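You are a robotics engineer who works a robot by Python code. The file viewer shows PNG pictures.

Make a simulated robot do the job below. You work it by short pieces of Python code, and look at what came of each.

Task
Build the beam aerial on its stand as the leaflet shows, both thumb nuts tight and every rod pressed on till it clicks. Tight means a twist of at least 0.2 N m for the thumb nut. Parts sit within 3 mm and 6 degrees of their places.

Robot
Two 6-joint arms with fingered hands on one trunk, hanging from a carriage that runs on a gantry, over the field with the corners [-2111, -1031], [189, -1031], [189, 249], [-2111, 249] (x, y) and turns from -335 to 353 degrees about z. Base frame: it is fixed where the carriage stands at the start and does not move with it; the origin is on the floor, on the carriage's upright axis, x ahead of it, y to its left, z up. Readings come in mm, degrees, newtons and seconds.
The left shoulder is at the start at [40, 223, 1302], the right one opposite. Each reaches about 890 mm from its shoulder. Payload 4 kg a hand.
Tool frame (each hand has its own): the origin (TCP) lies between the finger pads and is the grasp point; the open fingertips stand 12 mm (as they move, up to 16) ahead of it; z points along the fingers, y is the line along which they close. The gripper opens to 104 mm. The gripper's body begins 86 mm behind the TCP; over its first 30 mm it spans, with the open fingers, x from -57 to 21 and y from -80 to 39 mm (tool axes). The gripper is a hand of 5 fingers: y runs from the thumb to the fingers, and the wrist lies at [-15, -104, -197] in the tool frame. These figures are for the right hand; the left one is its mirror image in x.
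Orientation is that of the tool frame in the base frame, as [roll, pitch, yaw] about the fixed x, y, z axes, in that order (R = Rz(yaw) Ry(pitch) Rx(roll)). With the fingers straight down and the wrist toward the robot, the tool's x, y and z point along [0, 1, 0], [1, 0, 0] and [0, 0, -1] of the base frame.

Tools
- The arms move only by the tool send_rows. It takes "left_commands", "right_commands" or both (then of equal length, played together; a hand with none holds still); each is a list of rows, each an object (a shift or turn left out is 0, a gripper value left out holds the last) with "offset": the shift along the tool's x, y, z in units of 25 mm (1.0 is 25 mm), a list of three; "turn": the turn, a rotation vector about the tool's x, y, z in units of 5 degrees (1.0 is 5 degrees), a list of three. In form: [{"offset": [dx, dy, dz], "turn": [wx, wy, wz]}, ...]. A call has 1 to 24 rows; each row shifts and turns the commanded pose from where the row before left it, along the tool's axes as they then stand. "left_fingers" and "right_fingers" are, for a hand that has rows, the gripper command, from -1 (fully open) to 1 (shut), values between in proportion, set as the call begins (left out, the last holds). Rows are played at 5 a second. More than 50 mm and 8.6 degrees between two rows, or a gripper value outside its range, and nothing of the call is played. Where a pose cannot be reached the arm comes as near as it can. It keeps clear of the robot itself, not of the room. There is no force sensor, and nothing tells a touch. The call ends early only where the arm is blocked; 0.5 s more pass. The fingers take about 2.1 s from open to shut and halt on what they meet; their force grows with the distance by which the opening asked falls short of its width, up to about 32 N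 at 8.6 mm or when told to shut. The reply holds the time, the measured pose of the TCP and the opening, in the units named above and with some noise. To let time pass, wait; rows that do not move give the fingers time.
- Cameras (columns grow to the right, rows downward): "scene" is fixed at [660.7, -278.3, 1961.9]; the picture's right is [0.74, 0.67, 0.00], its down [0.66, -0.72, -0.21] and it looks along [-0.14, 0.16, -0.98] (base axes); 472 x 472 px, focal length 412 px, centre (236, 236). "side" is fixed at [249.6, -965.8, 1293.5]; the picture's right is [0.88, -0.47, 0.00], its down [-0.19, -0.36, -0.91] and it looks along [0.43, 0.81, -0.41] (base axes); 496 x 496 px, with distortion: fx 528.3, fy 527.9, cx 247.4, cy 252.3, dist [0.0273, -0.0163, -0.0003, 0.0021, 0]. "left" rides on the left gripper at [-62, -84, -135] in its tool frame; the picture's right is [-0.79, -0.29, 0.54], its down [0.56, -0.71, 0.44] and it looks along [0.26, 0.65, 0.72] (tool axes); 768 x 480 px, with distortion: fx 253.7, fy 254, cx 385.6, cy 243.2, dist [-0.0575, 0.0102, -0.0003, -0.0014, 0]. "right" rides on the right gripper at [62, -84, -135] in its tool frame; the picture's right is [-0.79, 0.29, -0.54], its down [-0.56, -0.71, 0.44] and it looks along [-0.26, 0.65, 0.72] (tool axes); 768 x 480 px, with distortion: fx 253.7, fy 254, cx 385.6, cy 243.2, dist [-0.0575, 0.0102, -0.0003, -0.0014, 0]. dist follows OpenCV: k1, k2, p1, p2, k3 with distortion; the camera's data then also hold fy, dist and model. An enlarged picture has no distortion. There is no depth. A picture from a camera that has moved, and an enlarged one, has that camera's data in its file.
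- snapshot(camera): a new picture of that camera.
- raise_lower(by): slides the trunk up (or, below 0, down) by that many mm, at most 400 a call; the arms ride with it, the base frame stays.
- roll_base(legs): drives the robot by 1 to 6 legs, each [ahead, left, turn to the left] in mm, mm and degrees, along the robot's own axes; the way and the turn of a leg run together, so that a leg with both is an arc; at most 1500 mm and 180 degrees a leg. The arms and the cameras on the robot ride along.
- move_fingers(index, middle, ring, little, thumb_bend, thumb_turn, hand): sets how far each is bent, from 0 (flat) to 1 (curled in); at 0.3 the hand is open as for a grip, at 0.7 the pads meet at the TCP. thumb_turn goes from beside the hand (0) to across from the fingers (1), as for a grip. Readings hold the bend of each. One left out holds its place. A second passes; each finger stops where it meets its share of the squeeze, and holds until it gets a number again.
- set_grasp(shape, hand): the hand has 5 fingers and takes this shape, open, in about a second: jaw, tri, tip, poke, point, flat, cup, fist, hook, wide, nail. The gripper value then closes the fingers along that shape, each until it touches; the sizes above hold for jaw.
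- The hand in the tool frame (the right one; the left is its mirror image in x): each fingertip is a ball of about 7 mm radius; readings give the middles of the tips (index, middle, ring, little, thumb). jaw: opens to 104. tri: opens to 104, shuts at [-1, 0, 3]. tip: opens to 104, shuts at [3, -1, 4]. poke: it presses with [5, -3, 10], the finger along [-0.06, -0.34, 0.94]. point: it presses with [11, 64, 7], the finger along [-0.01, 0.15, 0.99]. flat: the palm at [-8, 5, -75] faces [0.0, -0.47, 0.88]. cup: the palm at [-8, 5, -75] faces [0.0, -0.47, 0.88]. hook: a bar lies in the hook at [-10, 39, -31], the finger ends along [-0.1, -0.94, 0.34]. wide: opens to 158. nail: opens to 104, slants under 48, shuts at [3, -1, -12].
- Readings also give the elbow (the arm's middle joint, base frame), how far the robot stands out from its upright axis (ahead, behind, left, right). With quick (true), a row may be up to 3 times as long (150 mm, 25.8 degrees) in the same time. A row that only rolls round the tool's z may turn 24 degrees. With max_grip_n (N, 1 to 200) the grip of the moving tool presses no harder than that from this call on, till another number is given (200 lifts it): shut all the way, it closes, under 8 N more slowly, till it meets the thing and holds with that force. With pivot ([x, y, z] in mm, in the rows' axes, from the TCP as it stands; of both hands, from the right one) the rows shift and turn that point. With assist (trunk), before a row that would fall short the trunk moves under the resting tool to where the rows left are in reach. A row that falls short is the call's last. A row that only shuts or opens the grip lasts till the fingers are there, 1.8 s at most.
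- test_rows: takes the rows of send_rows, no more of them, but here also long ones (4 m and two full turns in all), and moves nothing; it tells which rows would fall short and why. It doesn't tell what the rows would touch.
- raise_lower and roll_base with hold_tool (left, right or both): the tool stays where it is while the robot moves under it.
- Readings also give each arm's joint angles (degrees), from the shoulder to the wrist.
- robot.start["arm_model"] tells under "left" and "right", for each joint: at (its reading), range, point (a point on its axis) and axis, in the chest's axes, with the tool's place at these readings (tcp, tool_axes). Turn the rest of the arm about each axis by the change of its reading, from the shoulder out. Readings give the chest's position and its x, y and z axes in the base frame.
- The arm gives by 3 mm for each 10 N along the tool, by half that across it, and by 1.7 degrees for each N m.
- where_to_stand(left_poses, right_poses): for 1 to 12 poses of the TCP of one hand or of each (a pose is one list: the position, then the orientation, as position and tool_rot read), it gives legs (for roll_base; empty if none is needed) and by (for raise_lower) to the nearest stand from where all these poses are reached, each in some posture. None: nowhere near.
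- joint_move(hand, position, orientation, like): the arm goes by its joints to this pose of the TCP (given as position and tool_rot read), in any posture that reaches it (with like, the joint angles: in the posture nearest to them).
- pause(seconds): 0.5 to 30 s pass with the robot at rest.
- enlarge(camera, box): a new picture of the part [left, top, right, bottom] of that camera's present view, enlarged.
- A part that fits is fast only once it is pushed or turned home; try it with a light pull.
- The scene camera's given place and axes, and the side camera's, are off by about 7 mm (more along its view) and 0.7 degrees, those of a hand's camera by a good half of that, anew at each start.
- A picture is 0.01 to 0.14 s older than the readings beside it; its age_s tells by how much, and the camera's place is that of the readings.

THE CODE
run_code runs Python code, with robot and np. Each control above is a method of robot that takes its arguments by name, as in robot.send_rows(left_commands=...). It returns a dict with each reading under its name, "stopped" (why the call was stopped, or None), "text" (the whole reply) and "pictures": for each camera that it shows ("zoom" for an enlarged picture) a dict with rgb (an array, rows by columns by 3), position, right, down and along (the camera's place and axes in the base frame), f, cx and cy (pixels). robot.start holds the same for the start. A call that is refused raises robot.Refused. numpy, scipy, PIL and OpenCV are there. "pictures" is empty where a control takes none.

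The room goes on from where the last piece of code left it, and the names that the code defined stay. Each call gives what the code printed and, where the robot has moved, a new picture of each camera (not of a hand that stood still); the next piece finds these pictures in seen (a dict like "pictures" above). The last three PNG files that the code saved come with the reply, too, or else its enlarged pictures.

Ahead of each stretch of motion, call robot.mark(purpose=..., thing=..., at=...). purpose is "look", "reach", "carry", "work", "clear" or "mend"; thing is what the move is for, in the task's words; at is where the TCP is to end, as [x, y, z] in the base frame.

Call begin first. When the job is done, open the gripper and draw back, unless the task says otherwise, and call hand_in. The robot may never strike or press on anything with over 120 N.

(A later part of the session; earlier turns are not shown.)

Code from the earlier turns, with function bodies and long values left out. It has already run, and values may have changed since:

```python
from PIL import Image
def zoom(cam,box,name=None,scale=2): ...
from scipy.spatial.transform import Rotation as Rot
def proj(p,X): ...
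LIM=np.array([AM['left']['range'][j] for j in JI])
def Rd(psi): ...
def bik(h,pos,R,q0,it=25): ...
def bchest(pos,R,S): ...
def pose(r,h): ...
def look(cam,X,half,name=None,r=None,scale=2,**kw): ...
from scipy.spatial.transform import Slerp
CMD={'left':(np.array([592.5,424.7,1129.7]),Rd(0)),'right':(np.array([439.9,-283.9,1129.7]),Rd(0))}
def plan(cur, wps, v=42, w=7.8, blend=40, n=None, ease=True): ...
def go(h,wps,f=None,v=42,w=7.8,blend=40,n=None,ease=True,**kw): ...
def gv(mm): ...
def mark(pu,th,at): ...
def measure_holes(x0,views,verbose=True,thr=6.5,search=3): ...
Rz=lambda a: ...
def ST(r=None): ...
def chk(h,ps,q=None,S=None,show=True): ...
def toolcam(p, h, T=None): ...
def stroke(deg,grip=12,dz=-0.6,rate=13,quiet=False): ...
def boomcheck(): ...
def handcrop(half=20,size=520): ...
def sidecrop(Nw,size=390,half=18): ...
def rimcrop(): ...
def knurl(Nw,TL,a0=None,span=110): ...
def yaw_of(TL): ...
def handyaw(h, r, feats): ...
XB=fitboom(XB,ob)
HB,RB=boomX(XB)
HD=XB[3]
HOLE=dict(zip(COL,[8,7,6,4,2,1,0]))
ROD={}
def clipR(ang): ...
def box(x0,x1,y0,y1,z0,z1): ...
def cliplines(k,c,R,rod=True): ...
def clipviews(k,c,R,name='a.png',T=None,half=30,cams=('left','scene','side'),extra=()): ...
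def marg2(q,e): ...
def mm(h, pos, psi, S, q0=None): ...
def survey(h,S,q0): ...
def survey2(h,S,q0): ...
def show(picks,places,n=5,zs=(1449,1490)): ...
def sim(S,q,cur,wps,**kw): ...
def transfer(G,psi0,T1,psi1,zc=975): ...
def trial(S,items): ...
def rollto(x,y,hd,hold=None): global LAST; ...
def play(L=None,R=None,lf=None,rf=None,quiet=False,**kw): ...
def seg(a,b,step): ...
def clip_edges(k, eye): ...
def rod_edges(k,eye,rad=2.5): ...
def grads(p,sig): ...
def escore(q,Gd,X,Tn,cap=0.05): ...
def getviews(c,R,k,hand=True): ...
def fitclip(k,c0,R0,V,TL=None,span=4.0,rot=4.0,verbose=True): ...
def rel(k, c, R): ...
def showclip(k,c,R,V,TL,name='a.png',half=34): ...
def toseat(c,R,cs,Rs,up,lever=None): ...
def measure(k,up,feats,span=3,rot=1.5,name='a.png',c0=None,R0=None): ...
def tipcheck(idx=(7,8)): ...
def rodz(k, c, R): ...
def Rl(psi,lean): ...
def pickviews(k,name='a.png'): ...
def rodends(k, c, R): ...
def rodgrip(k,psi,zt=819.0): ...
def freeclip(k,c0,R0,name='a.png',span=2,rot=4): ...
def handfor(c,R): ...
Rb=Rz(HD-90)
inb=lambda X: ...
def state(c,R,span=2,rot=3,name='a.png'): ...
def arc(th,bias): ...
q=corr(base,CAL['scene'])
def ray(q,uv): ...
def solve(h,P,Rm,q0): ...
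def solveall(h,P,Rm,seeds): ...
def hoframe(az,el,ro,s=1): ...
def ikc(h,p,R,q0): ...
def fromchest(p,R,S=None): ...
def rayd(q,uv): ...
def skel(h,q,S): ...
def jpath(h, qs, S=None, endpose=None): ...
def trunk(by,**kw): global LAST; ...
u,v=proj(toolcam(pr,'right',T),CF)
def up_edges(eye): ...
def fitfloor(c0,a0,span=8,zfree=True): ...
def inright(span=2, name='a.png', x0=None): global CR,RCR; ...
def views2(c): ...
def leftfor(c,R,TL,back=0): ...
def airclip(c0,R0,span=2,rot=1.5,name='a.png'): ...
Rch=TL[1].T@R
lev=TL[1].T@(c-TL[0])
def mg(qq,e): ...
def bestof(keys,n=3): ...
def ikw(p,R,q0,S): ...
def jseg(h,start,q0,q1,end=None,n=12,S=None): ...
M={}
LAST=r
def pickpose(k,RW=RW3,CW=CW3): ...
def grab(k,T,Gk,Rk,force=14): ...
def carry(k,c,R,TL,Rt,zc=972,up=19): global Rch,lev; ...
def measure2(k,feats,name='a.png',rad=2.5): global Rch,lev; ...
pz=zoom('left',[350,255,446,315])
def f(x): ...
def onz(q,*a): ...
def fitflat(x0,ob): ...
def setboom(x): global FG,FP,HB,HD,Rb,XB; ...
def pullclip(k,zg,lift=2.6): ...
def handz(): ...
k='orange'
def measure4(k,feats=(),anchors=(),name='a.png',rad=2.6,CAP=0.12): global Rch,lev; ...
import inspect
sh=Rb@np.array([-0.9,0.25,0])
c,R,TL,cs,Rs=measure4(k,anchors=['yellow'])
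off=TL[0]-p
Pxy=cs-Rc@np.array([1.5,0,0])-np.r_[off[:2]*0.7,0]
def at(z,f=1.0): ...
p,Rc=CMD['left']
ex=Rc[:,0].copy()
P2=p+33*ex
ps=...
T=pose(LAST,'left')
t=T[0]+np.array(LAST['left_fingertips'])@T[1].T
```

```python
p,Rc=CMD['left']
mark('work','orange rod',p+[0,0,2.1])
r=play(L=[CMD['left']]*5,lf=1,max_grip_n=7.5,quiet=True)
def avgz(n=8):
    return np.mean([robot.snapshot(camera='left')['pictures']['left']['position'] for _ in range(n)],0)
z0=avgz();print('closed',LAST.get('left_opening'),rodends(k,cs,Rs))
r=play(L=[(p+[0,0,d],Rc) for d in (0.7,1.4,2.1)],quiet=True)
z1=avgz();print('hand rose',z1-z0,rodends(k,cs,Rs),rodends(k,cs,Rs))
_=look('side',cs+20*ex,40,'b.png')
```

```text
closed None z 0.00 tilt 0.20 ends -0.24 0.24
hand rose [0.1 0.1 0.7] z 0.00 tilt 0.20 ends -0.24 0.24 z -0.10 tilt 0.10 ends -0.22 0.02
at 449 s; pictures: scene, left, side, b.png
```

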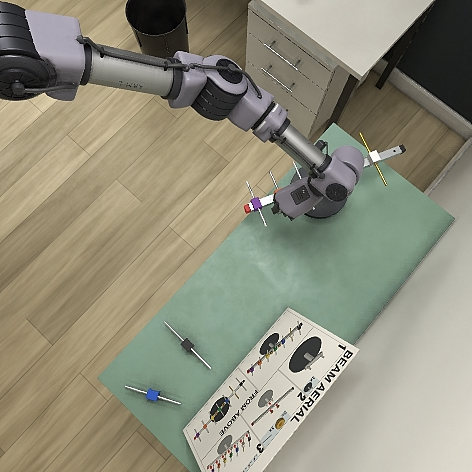

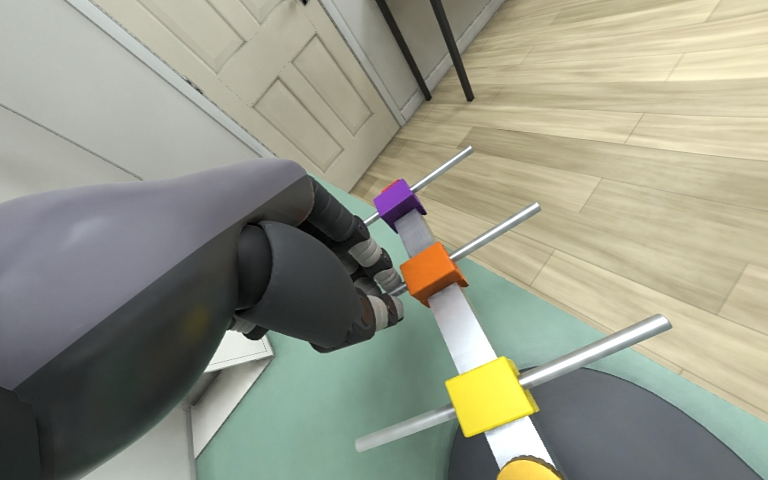

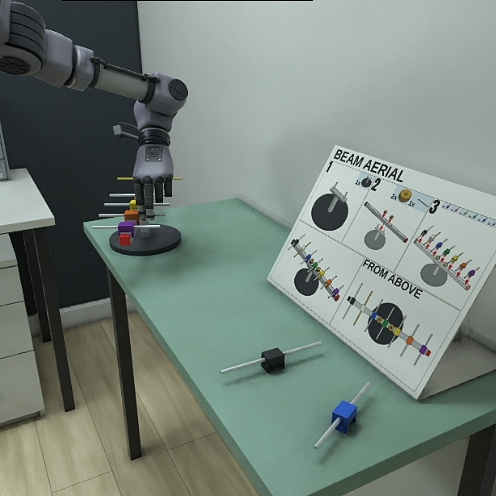

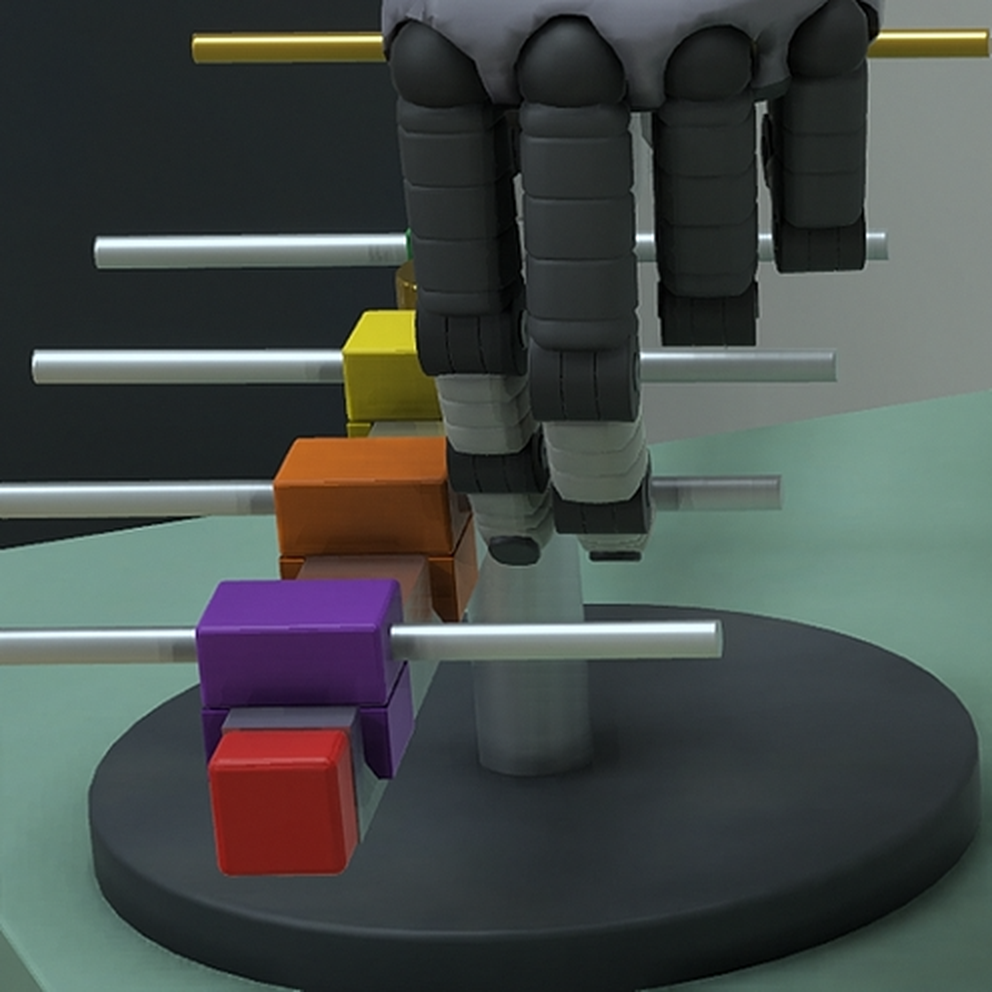

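```python
print([ (kk,LAST[kk]) for kk in LAST if 'open' in kk or 'grip' in kk])
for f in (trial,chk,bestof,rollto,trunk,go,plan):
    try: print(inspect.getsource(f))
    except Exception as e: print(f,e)
print(ST, list(M.keys()) if isinstance(M,dict) else type(M))
print(ROD, HOLE)
ob=measure_holes(XB,[('scene',[0,2],50),('side',[0,2],50)],search=3,verbose=False);print(len(ob))
```

```text
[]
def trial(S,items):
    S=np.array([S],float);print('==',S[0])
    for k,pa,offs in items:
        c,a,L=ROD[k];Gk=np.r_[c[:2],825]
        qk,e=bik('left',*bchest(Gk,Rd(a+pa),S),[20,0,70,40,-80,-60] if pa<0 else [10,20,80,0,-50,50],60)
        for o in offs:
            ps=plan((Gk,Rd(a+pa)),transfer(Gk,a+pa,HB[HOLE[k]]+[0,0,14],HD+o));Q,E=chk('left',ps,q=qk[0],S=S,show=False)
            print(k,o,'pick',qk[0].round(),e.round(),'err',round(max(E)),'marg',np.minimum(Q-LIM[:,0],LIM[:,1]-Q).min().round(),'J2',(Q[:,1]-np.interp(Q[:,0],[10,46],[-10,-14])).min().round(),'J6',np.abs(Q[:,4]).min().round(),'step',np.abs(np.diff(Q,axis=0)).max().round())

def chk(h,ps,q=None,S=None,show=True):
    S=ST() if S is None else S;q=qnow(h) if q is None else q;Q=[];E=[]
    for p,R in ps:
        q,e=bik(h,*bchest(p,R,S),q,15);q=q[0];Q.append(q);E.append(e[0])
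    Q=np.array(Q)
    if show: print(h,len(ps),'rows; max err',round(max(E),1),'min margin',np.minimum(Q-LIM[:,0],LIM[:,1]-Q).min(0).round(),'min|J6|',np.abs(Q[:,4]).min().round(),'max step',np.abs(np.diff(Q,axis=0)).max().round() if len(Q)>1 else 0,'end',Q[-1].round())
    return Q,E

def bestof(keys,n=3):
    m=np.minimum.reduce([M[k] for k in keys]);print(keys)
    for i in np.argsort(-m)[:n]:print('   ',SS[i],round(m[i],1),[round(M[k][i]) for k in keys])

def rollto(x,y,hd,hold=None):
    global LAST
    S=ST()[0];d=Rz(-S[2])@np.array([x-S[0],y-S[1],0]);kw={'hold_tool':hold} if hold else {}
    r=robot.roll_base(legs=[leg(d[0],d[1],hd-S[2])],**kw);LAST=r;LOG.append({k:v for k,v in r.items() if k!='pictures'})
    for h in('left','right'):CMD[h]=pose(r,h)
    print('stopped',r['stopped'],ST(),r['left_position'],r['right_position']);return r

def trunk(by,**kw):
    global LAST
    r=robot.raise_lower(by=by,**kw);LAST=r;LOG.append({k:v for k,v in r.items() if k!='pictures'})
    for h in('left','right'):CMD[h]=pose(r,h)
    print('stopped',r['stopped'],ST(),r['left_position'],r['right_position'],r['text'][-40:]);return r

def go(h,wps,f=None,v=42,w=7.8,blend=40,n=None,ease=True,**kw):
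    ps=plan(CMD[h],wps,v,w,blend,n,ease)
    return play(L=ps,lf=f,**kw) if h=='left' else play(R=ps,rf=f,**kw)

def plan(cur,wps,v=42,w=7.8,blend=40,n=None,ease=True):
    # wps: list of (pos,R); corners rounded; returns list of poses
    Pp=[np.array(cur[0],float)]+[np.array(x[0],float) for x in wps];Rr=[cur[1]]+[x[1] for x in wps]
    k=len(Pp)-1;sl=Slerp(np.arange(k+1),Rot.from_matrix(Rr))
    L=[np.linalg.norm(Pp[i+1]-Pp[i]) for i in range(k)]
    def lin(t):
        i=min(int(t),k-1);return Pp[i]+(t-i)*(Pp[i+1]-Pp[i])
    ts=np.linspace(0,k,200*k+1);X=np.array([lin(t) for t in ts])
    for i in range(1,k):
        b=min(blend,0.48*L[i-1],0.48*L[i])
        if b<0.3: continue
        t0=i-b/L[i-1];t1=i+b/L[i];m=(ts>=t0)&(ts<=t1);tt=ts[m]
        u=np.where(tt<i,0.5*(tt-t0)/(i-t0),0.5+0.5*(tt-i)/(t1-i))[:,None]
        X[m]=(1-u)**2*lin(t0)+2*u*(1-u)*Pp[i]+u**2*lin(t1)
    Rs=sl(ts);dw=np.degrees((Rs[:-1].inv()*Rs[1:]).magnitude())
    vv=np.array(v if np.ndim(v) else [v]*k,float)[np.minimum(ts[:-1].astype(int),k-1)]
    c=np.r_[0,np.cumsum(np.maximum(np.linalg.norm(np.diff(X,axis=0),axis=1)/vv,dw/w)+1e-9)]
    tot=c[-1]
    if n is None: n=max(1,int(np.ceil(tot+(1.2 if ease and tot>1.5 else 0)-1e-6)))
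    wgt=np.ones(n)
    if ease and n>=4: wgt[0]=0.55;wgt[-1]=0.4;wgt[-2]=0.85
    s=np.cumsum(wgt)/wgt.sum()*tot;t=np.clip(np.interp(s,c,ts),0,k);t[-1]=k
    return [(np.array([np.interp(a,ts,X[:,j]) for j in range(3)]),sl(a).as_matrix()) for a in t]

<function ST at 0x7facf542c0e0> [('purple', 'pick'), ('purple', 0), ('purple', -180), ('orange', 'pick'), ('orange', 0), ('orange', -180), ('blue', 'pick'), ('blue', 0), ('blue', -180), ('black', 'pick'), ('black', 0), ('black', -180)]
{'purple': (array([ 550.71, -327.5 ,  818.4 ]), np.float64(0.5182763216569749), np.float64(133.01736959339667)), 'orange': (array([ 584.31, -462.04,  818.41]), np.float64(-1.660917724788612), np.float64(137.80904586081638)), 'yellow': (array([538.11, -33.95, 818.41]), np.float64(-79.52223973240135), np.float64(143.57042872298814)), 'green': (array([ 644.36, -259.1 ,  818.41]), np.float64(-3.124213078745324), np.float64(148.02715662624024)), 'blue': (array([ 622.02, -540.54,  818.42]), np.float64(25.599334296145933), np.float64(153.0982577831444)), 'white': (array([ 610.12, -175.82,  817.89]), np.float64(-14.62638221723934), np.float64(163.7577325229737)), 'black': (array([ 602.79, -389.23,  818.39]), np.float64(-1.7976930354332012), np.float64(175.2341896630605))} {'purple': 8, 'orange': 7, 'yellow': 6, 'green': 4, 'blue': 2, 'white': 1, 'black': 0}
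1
at 449 s; pictures: 1724_zoom.png, 1726_zoom.png
```

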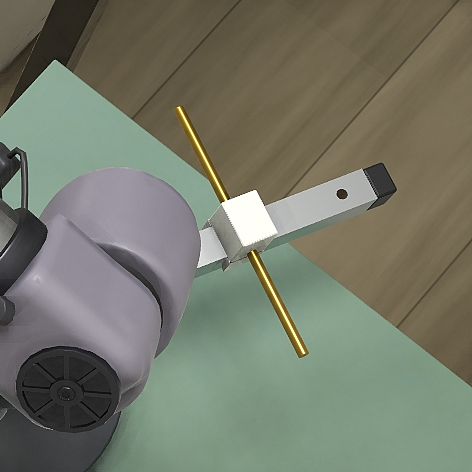

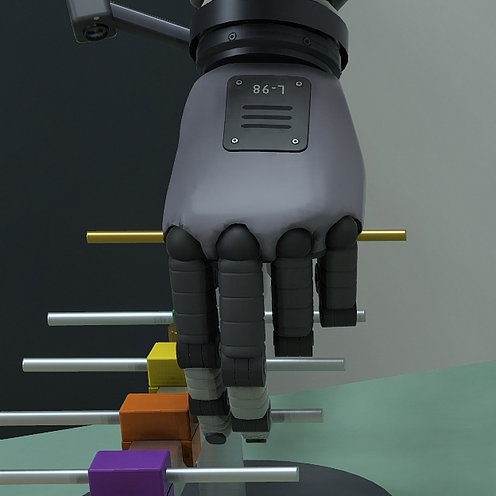

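```python
print(np.round(HB,1));print(ST());print([kk for kk in LAST.keys()])
bestof([('blue','pick'),('blue',0)],5);bestof([('blue','pick'),('blue',-180)],5);bestof([('black','pick'),('black',0)],5);bestof([('black','pick'),('black',-180)],5)
bestof([('blue','pick'),('blue',0),('black','pick')],5)
bestof([('blue',0),('black','pick'),('black',0)],5)
```

```text
[[676.7 368.6 909.3]
 [646.6 307.5 909.3]
 [616.5 246.4 909.3]
 [601.5 215.8 909.3]
 [586.4 185.3 909.3]
 [571.4 154.8 909.3]
 [556.3 124.2 909.3]
 [526.2  63.1 909.3]
 [496.1   2.  909.3]]
[[  48.8  -388.    -27.24 1449.5 ]]
['stopped', 'text', 'clock', 'left_position', 'left_tool_rot', 'left_finger_gap', 'left_shape', 'left_bend', 'left_fingertips', 'left_joint angles', 'left_elbow', 'right_position', 'right_tool_rot', 'right_finger_gap', 'right_shape', 'right_bend', 'right_fingertips', 'right_joint angles', 'right_elbow', "left joints allow a turn about the tool's z of", 'trunk travel left (down, up)', 'robot x, y, heading', 'stands out', 'chest position', 'chest axes', 'pictures']
[('blue', 'pick'), ('blue', 0)]
    [  80. -400.  -33. 1490.] 4.7 [5, 6]
    [  20. -400.  -33. 1448.] 4.0 [6, 4]
    [ 110. -370.  -40. 1540.] 3.2 [3, 4]
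    [ 110. -430.  -33. 1490.] 2.9 [5, 3]
    [  20. -370.  -33. 1448.] 2.5 [3, 3]
[('blue', 'pick'), ('blue', -180)]
    [  80. -190.  -47. 1448.] -4.5 [-4, -1]
    [ 110. -220.  -40. 1448.] -6.6 [-7, 1]
    [ 140. -190.  -47. 1490.] -7.5 [-7, -1]
    [ 140. -220.  -40. 1490.] -9.3 [-9, -1]
    [ 140. -250.  -40. 1448.] -9.4 [-9, 0]
[('black', 'pick'), ('black', 0)]
    [  80. -220.  -40. 1490.] 6.4 [7, 6]
    [ 110. -250.  -33. 1490.] 5.9 [6, 6]
    [ 140. -280.  -33. 1490.] 5.8 [7, 6]
    [ 140. -220.  -40. 1540.] 4.9 [5, 5]
    [  50. -220.  -33. 1448.] 4.7 [5, 8]
[('black', 'pick'), ('black', -180)]
    [ 140.  -70.  -47. 1448.] -2.1 [0, -2]
    [ 170.  -70.  -47. 1490.] -5.9 [-3, -6]
    [ 140.  -70.  -40. 1448.] -6.3 [-6, 1]
    [ 170.  -70.  -40. 1490.] -8.6 [-9, -1]
    [ 170. -100.  -40. 1448.] -9.1 [-9, 1]
[('blue', 'pick'), ('blue', 0), ('black', 'pick')]
    [  80. -400.  -33. 1490.] 4.7 [5, 6, 14]
    [  20. -400.  -33. 1448.] 4.0 [6, 4, 12]
    [ 110. -370.  -40. 1540.] 3.2 [3, 4, 12]
    [ 110. -430.  -33. 1490.] 2.9 [5, 3, 18]
    [  20. -370.  -33. 1448.] 2.5 [3, 3, 11]
[('blue', 0), ('black', 'pick'), ('black', 0)]
    [ 140. -220.  -40. 1540.] 2.3 [2, 5, 5]
    [  80. -250.  -26. 1448.] 1.4 [17, 1, 7]
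    [ 140. -190.  -40. 1540.] 1.2 [6, 1, 9]
    [ 170. -190.  -40. 1540.] 1.2 [2, 1, 3]
    [ 170. -250.  -33. 1540.] 0.9 [8, 1, 4]
at 449 s; pictures: none, as the robot has not moved
```

```python
print(LAST['left_finger_gap'],LAST['left_joint angles'],LIM.tolist())
def evalstand(S,k,off,extra=True):
    S=np.array([S],float);c,a,L=ROD[k];Gk=np.r_[c[:2],825]
    qk,e=bik('left',*bchest(Gk,Rd(a-90),S),[20,0,70,40,-80,-60],60)
    T1=HB[HOLE[k]]+[0,0,14];R1=Rd(HD+off)
    ps=[(Gk,Rd(a-90))]+plan((Gk,Rd(a-90)),transfer(Gk,a-90,T1,HD+off))
    ex=R1[:,0];ps+=[(T1+[0,0,20],R1),(T1+33*ex+[0,0,20],R1),(T1+33*ex-[0,0,6],R1)]
    Q,E=chk('left',ps,q=qk[0],S=S,show=False)
    mg=np.minimum(Q-LIM[:,0],LIM[:,1]-Q).min(0)
    return dict(err=round(max(E),1),mg=mg.round().tolist(),J2=(Q[:,1]-np.interp(Q[:,0],[10,46],[-10,-14])).min().round(),elb=(Q[0,2].round(),Q[-4,2].round(),Q[:,2].min().round()),J6=np.abs(Q[:,4]).min().round(),q0=Q[0].round().tolist(),q1=Q[-4].round().tolist())
for S in [(20,-400,-33,1449.5),(40,-400,-33,1449.5),(30,-410,-31,1449.5),(49,-420,-30,1449.5),(49,-400,-33,1449.5),(30,-390,-35,1449.5),(80,-400,-33,1490),(10,-410,-30,1449.5)]:
    print(S,evalstand(S,'blue',0))
```

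```text
1.7 [1.9, 56.4, 0.0, 51.1, 92.9, -93.5, -125.0] [[-66.0, 170.0], [-23.0, 147.0], [2.0, 144.0], [-164.0, 164.0], [-115.0, 115.0], [-172.0, 172.0]]
(20, -400, -33, 1449.5) {'err': np.float64(65.5), 'mg': [0.0, 23.0, 35.0, 125.0, 49.0, 39.0], 'J2': np.float64(11.0), 'elb': (np.float64(51.0), np.float64(47.0), np.float64(47.0)), 'J6': np.float64(26.0), 'q0': [25.0, -0.0, 51.0, 25.0, -47.0, -44.0], 'q1': [-20.0, 58.0, 47.0, 33.0, -39.0, 86.0]}
(40, -400, -33, 1449.5) {'err': np.float64(113.1), 'mg': [0.0, 21.0, 32.0, 127.0, 49.0, 34.0], 'J2': np.float64(9.0), 'elb': (np.float64(57.0), np.float64(54.0), np.float64(54.0)), 'J6': np.float64(26.0), 'q0': [21.0, -1.0, 57.0, 23.0, -48.0, -42.0], 'q1': [-31.0, 61.0, 54.0, 33.0, -38.0, 94.0]}
(30, -410, -31, 1449.5) {'err': np.float64(294.4), 'mg': [0.0, 21.0, 34.0, 118.0, 49.0, 0.0], 'J2': np.float64(9.0), 'elb': (np.float64(53.0), np.float64(60.0), np.float64(50.0)), 'J6': np.float64(5.0), 'q0': [24.0, -2.0, 53.0, 24.0, -48.0, -45.0], 'q1': [-66.0, 98.0, 60.0, 23.0, -5.0, 172.0]}
(49, -420, -30, 1449.5) {'err': np.float64(260.8), 'mg': [0.0, 20.0, 32.0, 122.0, 48.0, 9.0], 'J2': np.float64(8.0), 'elb': (np.float64(59.0), np.float64(65.0), np.float64(52.0)), 'J6': np.float64(7.0), 'q0': [20.0, -3.0, 59.0, 23.0, -50.0, -44.0], 'q1': [-66.0, 93.0, 65.0, 33.0, -11.0, 152.0]}
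(49, -400, -33, 1449.5) {'err': np.float64(197.7), 'mg': [0.0, 21.0, 30.0, 119.0, 49.0, 36.0], 'J2': np.float64(9.0), 'elb': (np.float64(60.0), np.float64(57.0), np.float64(57.0)), 'J6': np.float64(21.0), 'q0': [19.0, -2.0, 60.0, 22.0, -49.0, -41.0], 'q1': [-35.0, 62.0, 57.0, 33.0, -37.0, 98.0]}
(30, -390, -35, 1449.5) {'err': np.float64(203.2), 'mg': [0.0, 23.0, 32.0, 118.0, 50.0, 35.0], 'J2': np.float64(11.0), 'elb': (np.float64(56.0), np.float64(55.0), np.float64(55.0)), 'J6': np.float64(22.0), 'q0': [22.0, 0.0, 56.0, 24.0, -47.0, -41.0], 'q1': [-33.0, 61.0, 55.0, 34.0, -37.0, 97.0]}
(80, -400, -33, 1490) {'err': np.float64(113.4), 'mg': [0.0, 19.0, 33.0, 136.0, 55.0, 14.0], 'J2': np.float64(6.0), 'elb': (np.float64(55.0), np.float64(52.0), np.float64(52.0)), 'J6': np.float64(30.0), 'q0': [17.0, -4.0, 55.0, 22.0, -42.0, -44.0], 'q1': [-31.0, 55.0, 52.0, 26.0, -34.0, 98.0]}
(10, -410, -30, 1449.5) {'err': np.float64(0.6), 'mg': [10.0, 21.0, 34.0, 128.0, 49.0, 51.0], 'J2': np.float64(10.0), 'elb': (np.float64(44.0), np.float64(36.0), np.float64(36.0)), 'J6': np.float64(34.0), 'q0': [30.0, -1.0, 44.0, 27.0, -45.0, -48.0], 'q1': [-2.0, 54.0, 36.0, 28.0, -40.0, 72.0]}
at 449 s; pictures: none, as the robot has not moved
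```

```python
def tr2(G,psi0,T1,psi1,zc=958,bow=0):
    wp=[(G+[0,0,50],Rd(psi0))]
    for f,z in((0.3,900),(0.6,zc-5),(0.85,zc)):
        X=G*(1-f)+T1*f;X[2]=z;X[0]+=bow*np.sin(np.pi*f);wp.append((X,Rd(psi0+(psi1-psi0)*f)))
    return wp+[(np.r_[T1[:2],zc-4],Rd(psi1)),(T1,Rd(psi1))]
def evalstand(S,k,off,zc=958,bow=0,show=False):
    S=np.array([S],float);c,a,L=ROD[k];Gk=np.r_[c[:2],825]
    qk,e=bik('left',*bchest(Gk,Rd(a-90),S),[20,0,70,40,-80,-60],60)
    T1=HB[HOLE[k]]+[0,0,14];R1=Rd(HD+off)
    ps=[(Gk,Rd(a-90))]+plan((Gk,Rd(a-90)),tr2(Gk,a-90,T1,HD+off,zc,bow))
    ex=R1[:,0];ps+=[(T1+[0,0,20],R1),(T1+33*ex+[0,0,20],R1),(T1+33*ex-[0,0,6],R1)]
    Q,E=chk('left',ps,q=qk[0],S=S,show=False)
    if show:
        for p,q,e in zip(ps,Q,E):print(p[0].round(),q.round(),round(e,1))
    mg=np.minimum(Q-LIM[:,0],LIM[:,1]-Q).min(0)
    return dict(err=float(round(max(E),1)),mg=mg.round().tolist(),J2=float((Q[:,1]-np.interp(Q[:,0],[10,46],[-10,-14])).min().round()),elb=[float(x) for x in(Q[0,2].round(),Q[-4,2].round(),Q[:,2].min().round())],J6=float(np.abs(Q[:,4]).min().round()),step=float(np.abs(np.diff(Q,axis=0)).max().round()),q1=Q[-4].round().tolist())
print(evalstand((20,-400,-33,1449.5),'blue',0,show=True))
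for S in [(20,-400,-33,1449.5),(40,-400,-33,1449.5),(30,-410,-31,1449.5),(20,-400,-31,1449.5),(30,-400,-30,1449.5),(80,-400,-33,1490),(60,-400,-33,1475)]:
    for bow in(0,40):print(S,bow,evalstand(S,'blue',0,bow=bow))
```

```text
[ 622. -541.  825.] [ 25.  -0.  51.  25. -47. -44.] 0.0
[ 622. -541.  848.] [ 23.  -0.  59.  23. -51. -41.] 0.0
[ 622. -520.  877.] [ 18.   1.  70.  21. -57. -35.] 0.0
[ 622. -478.  882.] [ 13.   4.  78.  20. -57. -27.] 0.0
[ 621. -437.  886.] [  8.   7.  84.  18. -56. -19.] 0.0
[ 621. -396.  890.] [  4.  11.  88.  17. -55. -10.] 0.0
[ 621. -355.  895.] [ -1.  15.  92.  16. -54.  -1.] 0.0
[ 620. -313.  900.] [ -5.  20.  95.  14. -52.   9.] 0.0
[ 620. -272.  907.] [-10.  25.  97.  13. -51.  20.] 0.0
[ 620. -232.  916.] [-14.  31.  99.  12. -50.  31.] 0.0
[ 620. -191.  925.] [-19.  37. 100.  11. -49.  43.] 0.0
[ 619. -151.  934.] [-24.  44. 101.  10. -48.  56.] 0.0
[ 619. -110.  944.] [-31.  51. 101.   9. -46.  70.] 0.0
[619. -70. 951.] [-38.  59. 100.   8. -44.  85.] 0.0
[618. -28. 954.] [-46.  67.  97.   7. -41. 101.] 0.0
[618.  13. 955.] [-55.  75.  93.   6. -37. 118.] 0.0
[618.  55. 956.] [-66.  84.  89.   5. -32. 137.] 7.6
[618.  96. 957.] [-66.  84.  85.  11. -30. 137.] 12.4
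[617. 138. 957.] [-66.  83.  79.  17. -29. 137.] 6.2
[617. 179. 956.] [-53.  74.  74.  29. -34. 116.] 0.0
[617. 221. 955.] [-42.  69.  65.  36. -37. 103.] 0.0
[617. 246. 940.] [-27.  62.  53.  36. -40.  91.] 0.0
[617. 246. 923.] [-20.  58.  47.  33. -39.  86.] 0.0
[617. 246. 943.] [-29.  63.  54.  36. -40.  92.] 0.0
[587. 261. 943.] [-41.  66.  59.  38. -34. 101.] 0.0
[587. 261. 917.] [-29.  59.  51.  34. -35.  91.] 0.0
{'err': 12.4, 'mg': [0.0, 23.0, 43.0, 126.0, 58.0, 35.0], 'J2': 11.0, 'elb': [51.0, 47.0, 47.0], 'J6': 29.0, 'step': 21.0, 'q1': [-20.0, 58.0, 47.0, 33.0, -39.0, 86.0]}
(20, -400, -33, 1449.5) 0 {'err': 12.4, 'mg': [0.0, 23.0, 43.0, 126.0, 58.0, 35.0], 'J2': 11.0, 'elb': [51.0, 47.0, 47.0], 'J6': 29.0, 'step': 21.0, 'q1': [-20.0, 58.0, 47.0, 33.0, -39.0, 86.0]}
(20, -400, -33, 1449.5) 40 {'err': 0.0, 'mg': [17.0, 23.0, 45.0, 126.0, 58.0, 60.0], 'J2': 11.0, 'elb': [51.0, 47.0, 47.0], 'J6': 34.0, 'step': 12.0, 'q1': [-20.0, 58.0, 47.0, 33.0, -39.0, 86.0]}
(40, -400, -33, 1449.5) 0 {'err': 130.3, 'mg': [0.0, 21.0, 40.0, 128.0, 57.0, 17.0], 'J2': 9.0, 'elb': [57.0, 54.0, 54.0], 'J6': 24.0, 'step': 23.0, 'q1': [-31.0, 61.0, 54.0, 33.0, -38.0, 94.0]}
(40, -400, -33, 1449.5) 40 {'err': 17.5, 'mg': [4.0, 21.0, 46.0, 128.0, 57.0, 41.0], 'J2': 9.0, 'elb': [57.0, 54.0, 54.0], 'J6': 30.0, 'step': 23.0, 'q1': [-31.0, 61.0, 54.0, 33.0, -38.0, 94.0]}
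(30, -410, -31, 1449.5) 0 {'err': 0.9, 'mg': [3.0, 21.0, 43.0, 127.0, 57.0, 39.0], 'J2': 9.0, 'elb': [53.0, 47.0, 47.0], 'J6': 31.0, 'step': 17.0, 'q1': [-17.0, 58.0, 47.0, 32.0, -39.0, 83.0]}
(30, -410, -31, 1449.5) 40 {'err': 0.0, 'mg': [21.0, 21.0, 45.0, 127.0, 57.0, 65.0], 'J2': 9.0, 'elb': [53.0, 47.0, 47.0], 'J6': 35.0, 'step': 12.0, 'q1': [-17.0, 58.0, 47.0, 32.0, -39.0, 83.0]}
(20, -400, -31, 1449.5) 0 {'err': 0.0, 'mg': [15.0, 21.0, 44.0, 128.0, 58.0, 57.0], 'J2': 10.0, 'elb': [48.0, 46.0, 46.0], 'J6': 37.0, 'step': 13.0, 'q1': [-15.0, 57.0, 46.0, 30.0, -41.0, 82.0]}
(20, -400, -31, 1449.5) 40 {'err': 0.0, 'mg': [27.0, 21.0, 44.0, 128.0, 58.0, 71.0], 'J2': 10.0, 'elb': [48.0, 46.0, 46.0], 'J6': 37.0, 'step': 13.0, 'q1': [-15.0, 57.0, 46.0, 30.0, -41.0, 82.0]}
(30, -400, -30, 1449.5) 0 {'err': 0.0, 'mg': [15.0, 19.0, 43.0, 129.0, 57.0, 57.0], 'J2': 8.0, 'elb': [50.0, 50.0, 50.0], 'J6': 38.0, 'step': 13.0, 'q1': [-17.0, 57.0, 50.0, 29.0, -42.0, 85.0]}
(30, -400, -30, 1449.5) 40 {'err': 0.0, 'mg': [26.0, 19.0, 48.0, 129.0, 58.0, 70.0], 'J2': 8.0, 'elb': [50.0, 50.0, 50.0], 'J6': 38.0, 'step': 12.0, 'q1': [-17.0, 57.0, 50.0, 29.0, -42.0, 85.0]}
(80, -400, -33, 1490) 0 {'err': 0.0, 'mg': [7.0, 19.0, 43.0, 136.0, 63.0, 43.0], 'J2': 7.0, 'elb': [55.0, 52.0, 52.0], 'J6': 30.0, 'step': 14.0, 'q1': [-31.0, 55.0, 52.0, 26.0, -34.0, 98.0]}
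(80, -400, -33, 1490) 40 {'err': 0.0, 'mg': [13.0, 19.0, 47.0, 136.0, 63.0, 52.0], 'J2': 7.0, 'elb': [55.0, 52.0, 52.0], 'J6': 30.0, 'step': 13.0, 'q1': [-31.0, 55.0, 52.0, 26.0, -34.0, 98.0]}
(60, -400, -33, 1475) 0 {'err': 0.0, 'mg': [3.0, 20.0, 42.0, 132.0, 61.0, 38.0], 'J2': 8.0, 'elb': [55.0, 52.0, 52.0], 'J6': 31.0, 'step': 15.0, 'q1': [-29.0, 57.0, 52.0, 29.0, -36.0, 95.0]}
(60, -400, -33, 1475) 40 {'err': 0.0, 'mg': [13.0, 20.0, 47.0, 132.0, 61.0, 52.0], 'J2': 8.0, 'elb': [55.0, 52.0, 52.0], 'J6': 31.0, 'step': 13.0, 'q1': [-29.0, 57.0, 52.0, 29.0, -36.0, 95.0]}
at 449 s; pictures: none, as the robot has not moved
```

```python
p,Rc=CMD['left'];k='blue';Gk,Rk=pickpose(k)
mark('clear','orange rod',[585,-40,965])
r=play(L=[CMD['left']],lf=gv(24),max_grip_n=30,quiet=True)
print('orange',rodends('orange',cs,Rs))
sl=Slerp([0,1],Rot.from_matrix([Rc,Rk]))
r=go('left',[(np.r_[p[:2],960],Rc),(np.array([590,-60,962.]),sl(0.2).as_matrix())],v=[16,36],blend=15,quiet=True)
mark('reach','blue rod',Gk+[0,0,19])
r=rollto(32,-400,-30)
print(evalstand(ST()[0],'blue',0,bow=30))
p,Rc=CMD['left']
ps=plan(CMD['left'],[(np.r_[Gk[:2]+[-4,40],885],Rk),(Gk+[0,0,45],Rk),(Gk+[0,0,19],Rk)],v=[42,26,16],blend=30)
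Q,E=chk('left',ps);print('J2 margin',(Q[:,1]-np.interp(Q[:,0],[10,46],[-10,-14])).min().round())
assert max(E)<1
r=play(L=ps,lf=gv(36),quiet=True)
T=pickviews(k)
```

```text
orange z 0.00 tilt 0.10 ends -0.12 0.12
stopped None [[  33.   -398.2   -29.98 1448.9 ]] [589.1, -98.8, 963.6] [360.7, -759.2, 1347.5]
{'err': 0.0, 'mg': [22.0, 19.0, 46.0, 129.0, 58.0, 65.0], 'J2': 7.0, 'elb': [50.0, 52.0, 50.0], 'J6': 37.0, 'step': 12.0, 'q1': [-19.0, 58.0, 52.0, 29.0, -42.0, 87.0]}
left 15 rows; max err 0.0 min margin [60. 19. 53. 66. 37. 81.] min|J6| 49.0 max step 8.0 end [ 22.  -4.  58.  23. -49. -44.]
J2 margin 7.0
hand [ 618.8  -542.32  842.69] shift [-0.2  -1.92  1.39] hand-cmd [-1.82 -1.02 -0.44]
tips on clip (along rod, across, below top): [(np.float64(-11.5), np.float64(-25.3), np.float64(-15.2)), (np.float64(6.3), np.float64(-25.3), np.float64(-15.2)), (np.float64(-4.0), np.float64(25.6), np.float64(-14.5))]
at 457 s; pictures: scene, right, left, side, a.png
```

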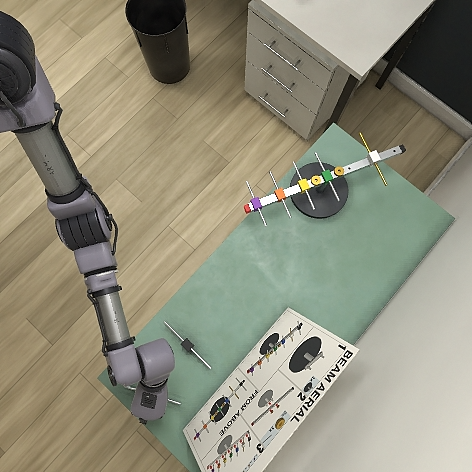

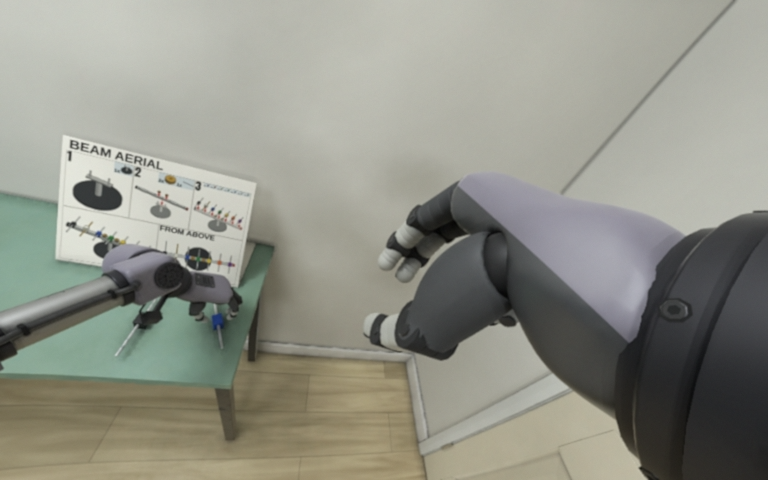

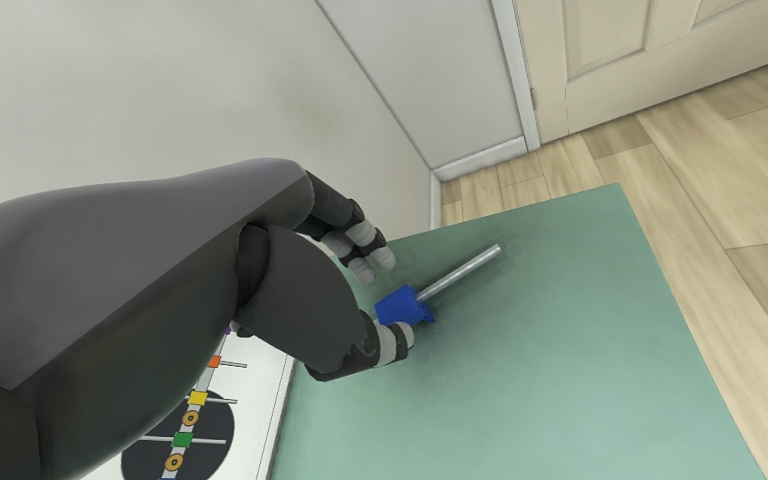

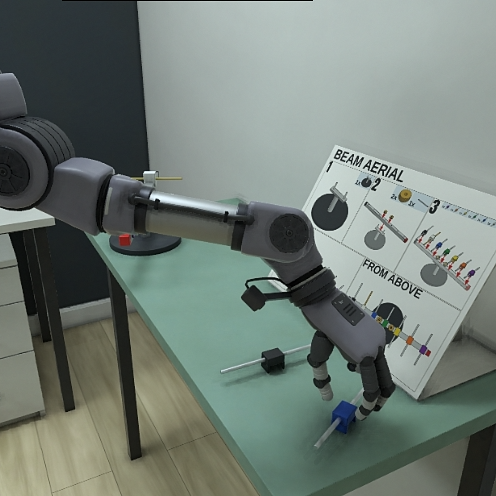

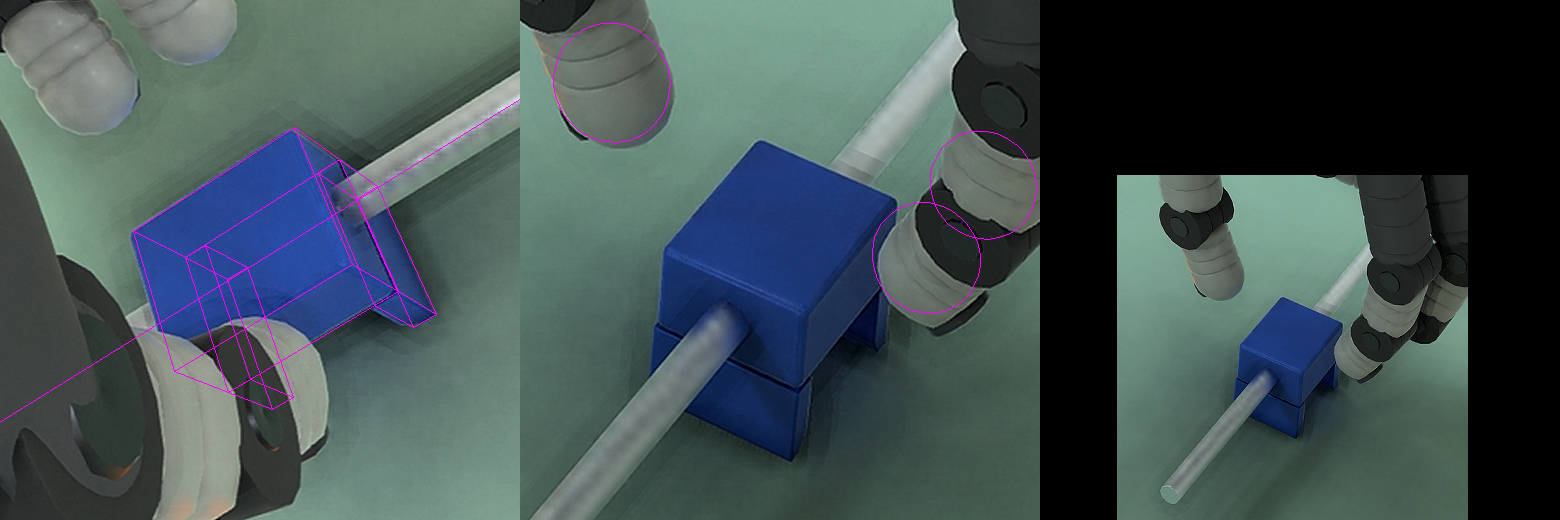

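```python
old=(np.array(XB).copy(),HD)
ob=measure_holes(XB,[('scene',[0,2],50)],search=3,verbose=True)
print(len(ob),XB)
for o in ob:
    print([type(x) for x in o])
```

```text
scene 0 [ 0.  -0.3] 11.0 [-0.11  0.16  0.  ]
scene 2 [-0.1 -0. ] 13.1 [-0.05 -0.    0.  ]
2 [586.43 185.3  909.3   63.77   0.     0.  ]
[<class 'dict'>, <class 'int'>, <class 'numpy.ndarray'>, <class 'str'>]
[<class 'dict'>, <class 'int'>, <class 'numpy.ndarray'>, <class 'str'>]
at 457 s; pictures: 1741_zoom.png
```

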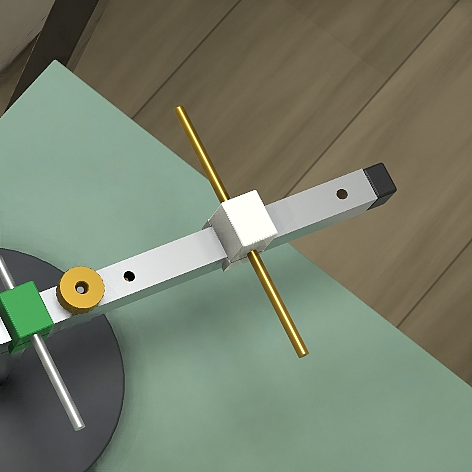

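```python
mark('reach','blue rod',Gk)
c,R,TL=grab(k,T,Gk,Rk,force=11)
print(LAST['left_finger_gap'],LAST['left_bend'])
```

```text
left pos [ 620.2 -541.1  823.8] err [-2.23 -0.83 -0.77] rerr [ 0.04 -0.09 -0.1 ] gap 16.9 q [ 24.  -3.  52.  25. -46. -47.]
stopped None t 460.2 chest [33.0, -398.1, 1448.9]
score 287.0 hand shift [-1.06 -0.75  0.08]
in tool [ 3.47 -1.28  5.32] rot in tool [3.24 0.5  0.14] tips [array([-11.2, -15.4,   1.4]), array([  6.3, -15.3,   2.1]), array([-3.6, 16.3,  0.8])]
16.9 [0.65, 0.65, 0.97, 0.97, 0.62, 1.0]
at 460 s; pictures: scene, left, side, a.png
```

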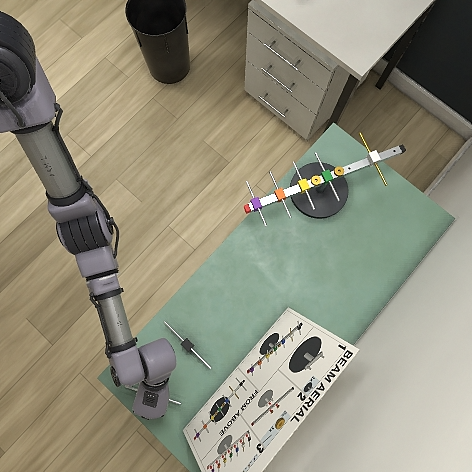

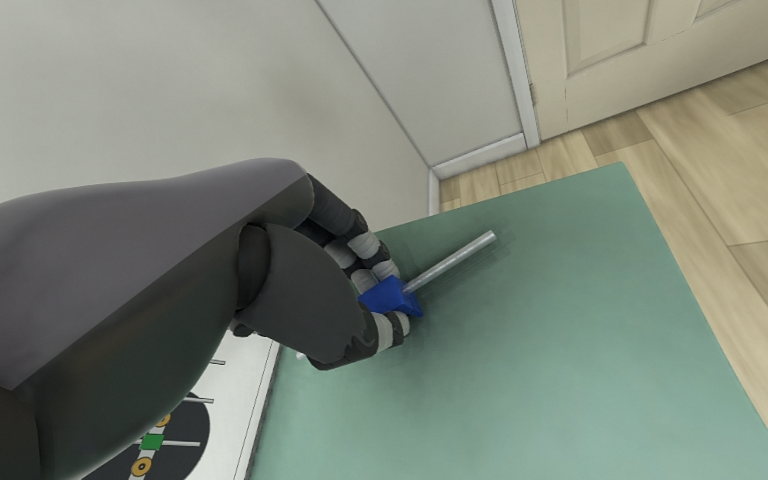

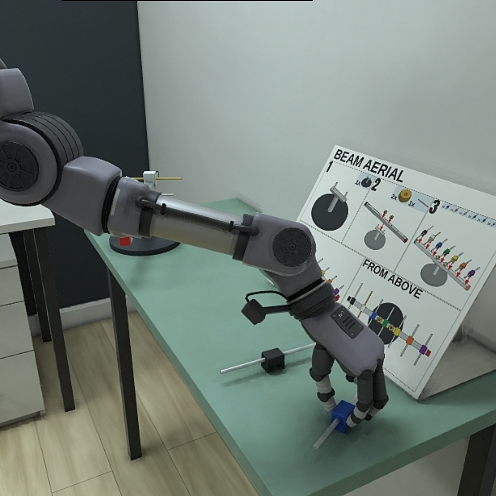

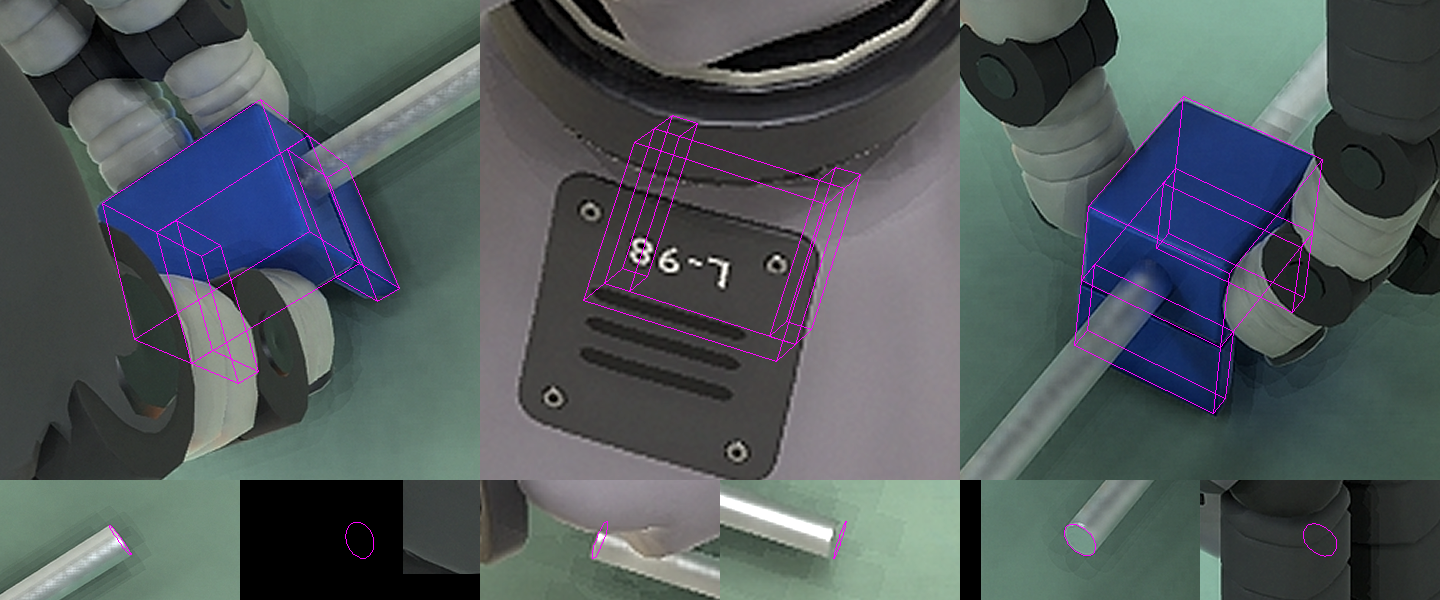

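```python
def carry2(k,c,R,TL,Rt,zc=964,up=19,bow=25):
    global Rch,lev
    Rch=TL[1].T@R;lev=TL[1].T@(c-TL[0]);Ph,Rh=handfor(HB[HOLE[k]]+[0,0,7+up],Rt)
    p0,R0=CMD['left'];sl=Slerp([0,1],Rot.from_matrix([R0,Rh]));wp=[(p0+[0,0,55],R0)]
    for f,z in((0.3,915),(0.58,zc-5),(0.85,zc)):
        X=p0*(1-f)+Ph*f;X[2]=z;X[0]+=bow*np.sin(np.pi*f);wp.append((X,sl(min(1,f*1.08)).as_matrix()))
    wp+=[(np.r_[Ph[:2],zc-2],Rh),(Ph,Rh)]
    return plan(CMD['left'],wp,v=[24,40,40,38,30,14],blend=30)
ps=carry2(k,c,R,TL,Rz(HD+90))
Q,E=chk('left',ps);print(ps[-1],len(ps))
for p_,q_ in zip(ps,Q):print(p_[0].round(),q_.round())
assert max(E)<1
mark('carry','blue rod',ps[-1][0])
r=play(L=ps,quiet=True)
c,R,TL,cs,Rs=measure4(k,feats=[(HB[0],3.25)],anchors=['green'])
```

```text
left 26 rows; max err 0.0 min margin [ 25.  19.  44. 135.  59.  59.] min|J6| 43.0 max step 11.0 end [-26.  60.  58.  26. -43.  96.]
(array([620.03, 245.76, 940.71]), array([[-0.9 ,  0.44,  0.03],
       [ 0.44,  0.9 ,  0.05],
       [-0.01,  0.06, -1.  ]])) 26
[ 622. -540.  838.] [ 23.  -3.  56.  24. -48. -45.]
[ 622. -540.  861.] [ 21.  -4.  63.  22. -53. -43.]
[ 624. -522.  882.] [ 18.  -3.  71.  20. -56. -37.]
[ 627. -483.  888.] [ 14.   0.  78.  18. -56. -30.]
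[ 630. -444.  894.] [ 10.   3.  83.  17. -56. -22.]
[ 634. -405.  900.] [  6.   7.  88.  15. -55. -13.]
[ 637. -366.  906.] [  2.  10.  91.  13. -54.  -4.]
[ 640. -327.  912.] [ -1.  14.  94.  11. -53.   5.]
[ 642. -288.  918.] [ -4.  19.  96.   9. -53.  15.]
[ 643. -249.  926.] [ -8.  23.  98.   7. -52.  25.]
[ 643. -211.  934.] [-11.  28.  99.   5. -53.  36.]
[ 644. -172.  942.] [-15.  34. 100.   4. -53.  47.]
[ 645. -133.  949.] [-18.  39. 100.   4. -53.  58.]
[645. -94. 956.] [-22.  45. 100.   5. -54.  69.]
[643. -56. 960.] [-26.  51.  98.   5. -54.  79.]
[641. -19. 961.] [-30.  55.  96.   7. -53.  89.]
[639.  19. 961.] [-34.  60.  94.   9. -53.  97.]
[636.  56. 962.] [-37.  64.  91.  12. -52. 105.]
[634.  94. 963.] [-40.  67.  88.  15. -51. 110.]
[631. 130. 964.] [-40.  68.  84.  19. -50. 113.]
[629. 160. 963.] [-41.  69.  80.  22. -48. 113.]
[626. 189. 963.] [-40.  69.  75.  25. -45. 111.]
[623. 219. 962.] [-38.  68.  70.  27. -44. 108.]
[620. 244. 958.] [-32.  65.  63.  29. -43. 102.]
[620. 246. 946.] [-28.  62.  59.  27. -43.  98.]
[620. 246. 941.] [-26.  60.  58.  26. -43.  96.]
score 264 holes 1 hand shift [-1.3  0.3 -2.8] in-hand change [-0.7 -1.3 -2.  -0.4  0.8  0.1]
blue origin [ 0.01 -1.35 18.64] peg tip [ 0.27 -1.22] turn [ 0.47 -0.99 -0.36]
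in tool [ 2.77 -2.6   3.36] hand-cmd [-0.58  0.34 -2.23] tips [[10.7, 15.4, 25.2], [-6.8, 15.4, 25.9], [2.8, -16.2, 24.6]]
at 466 s; pictures: scene, left, side, a.png
```

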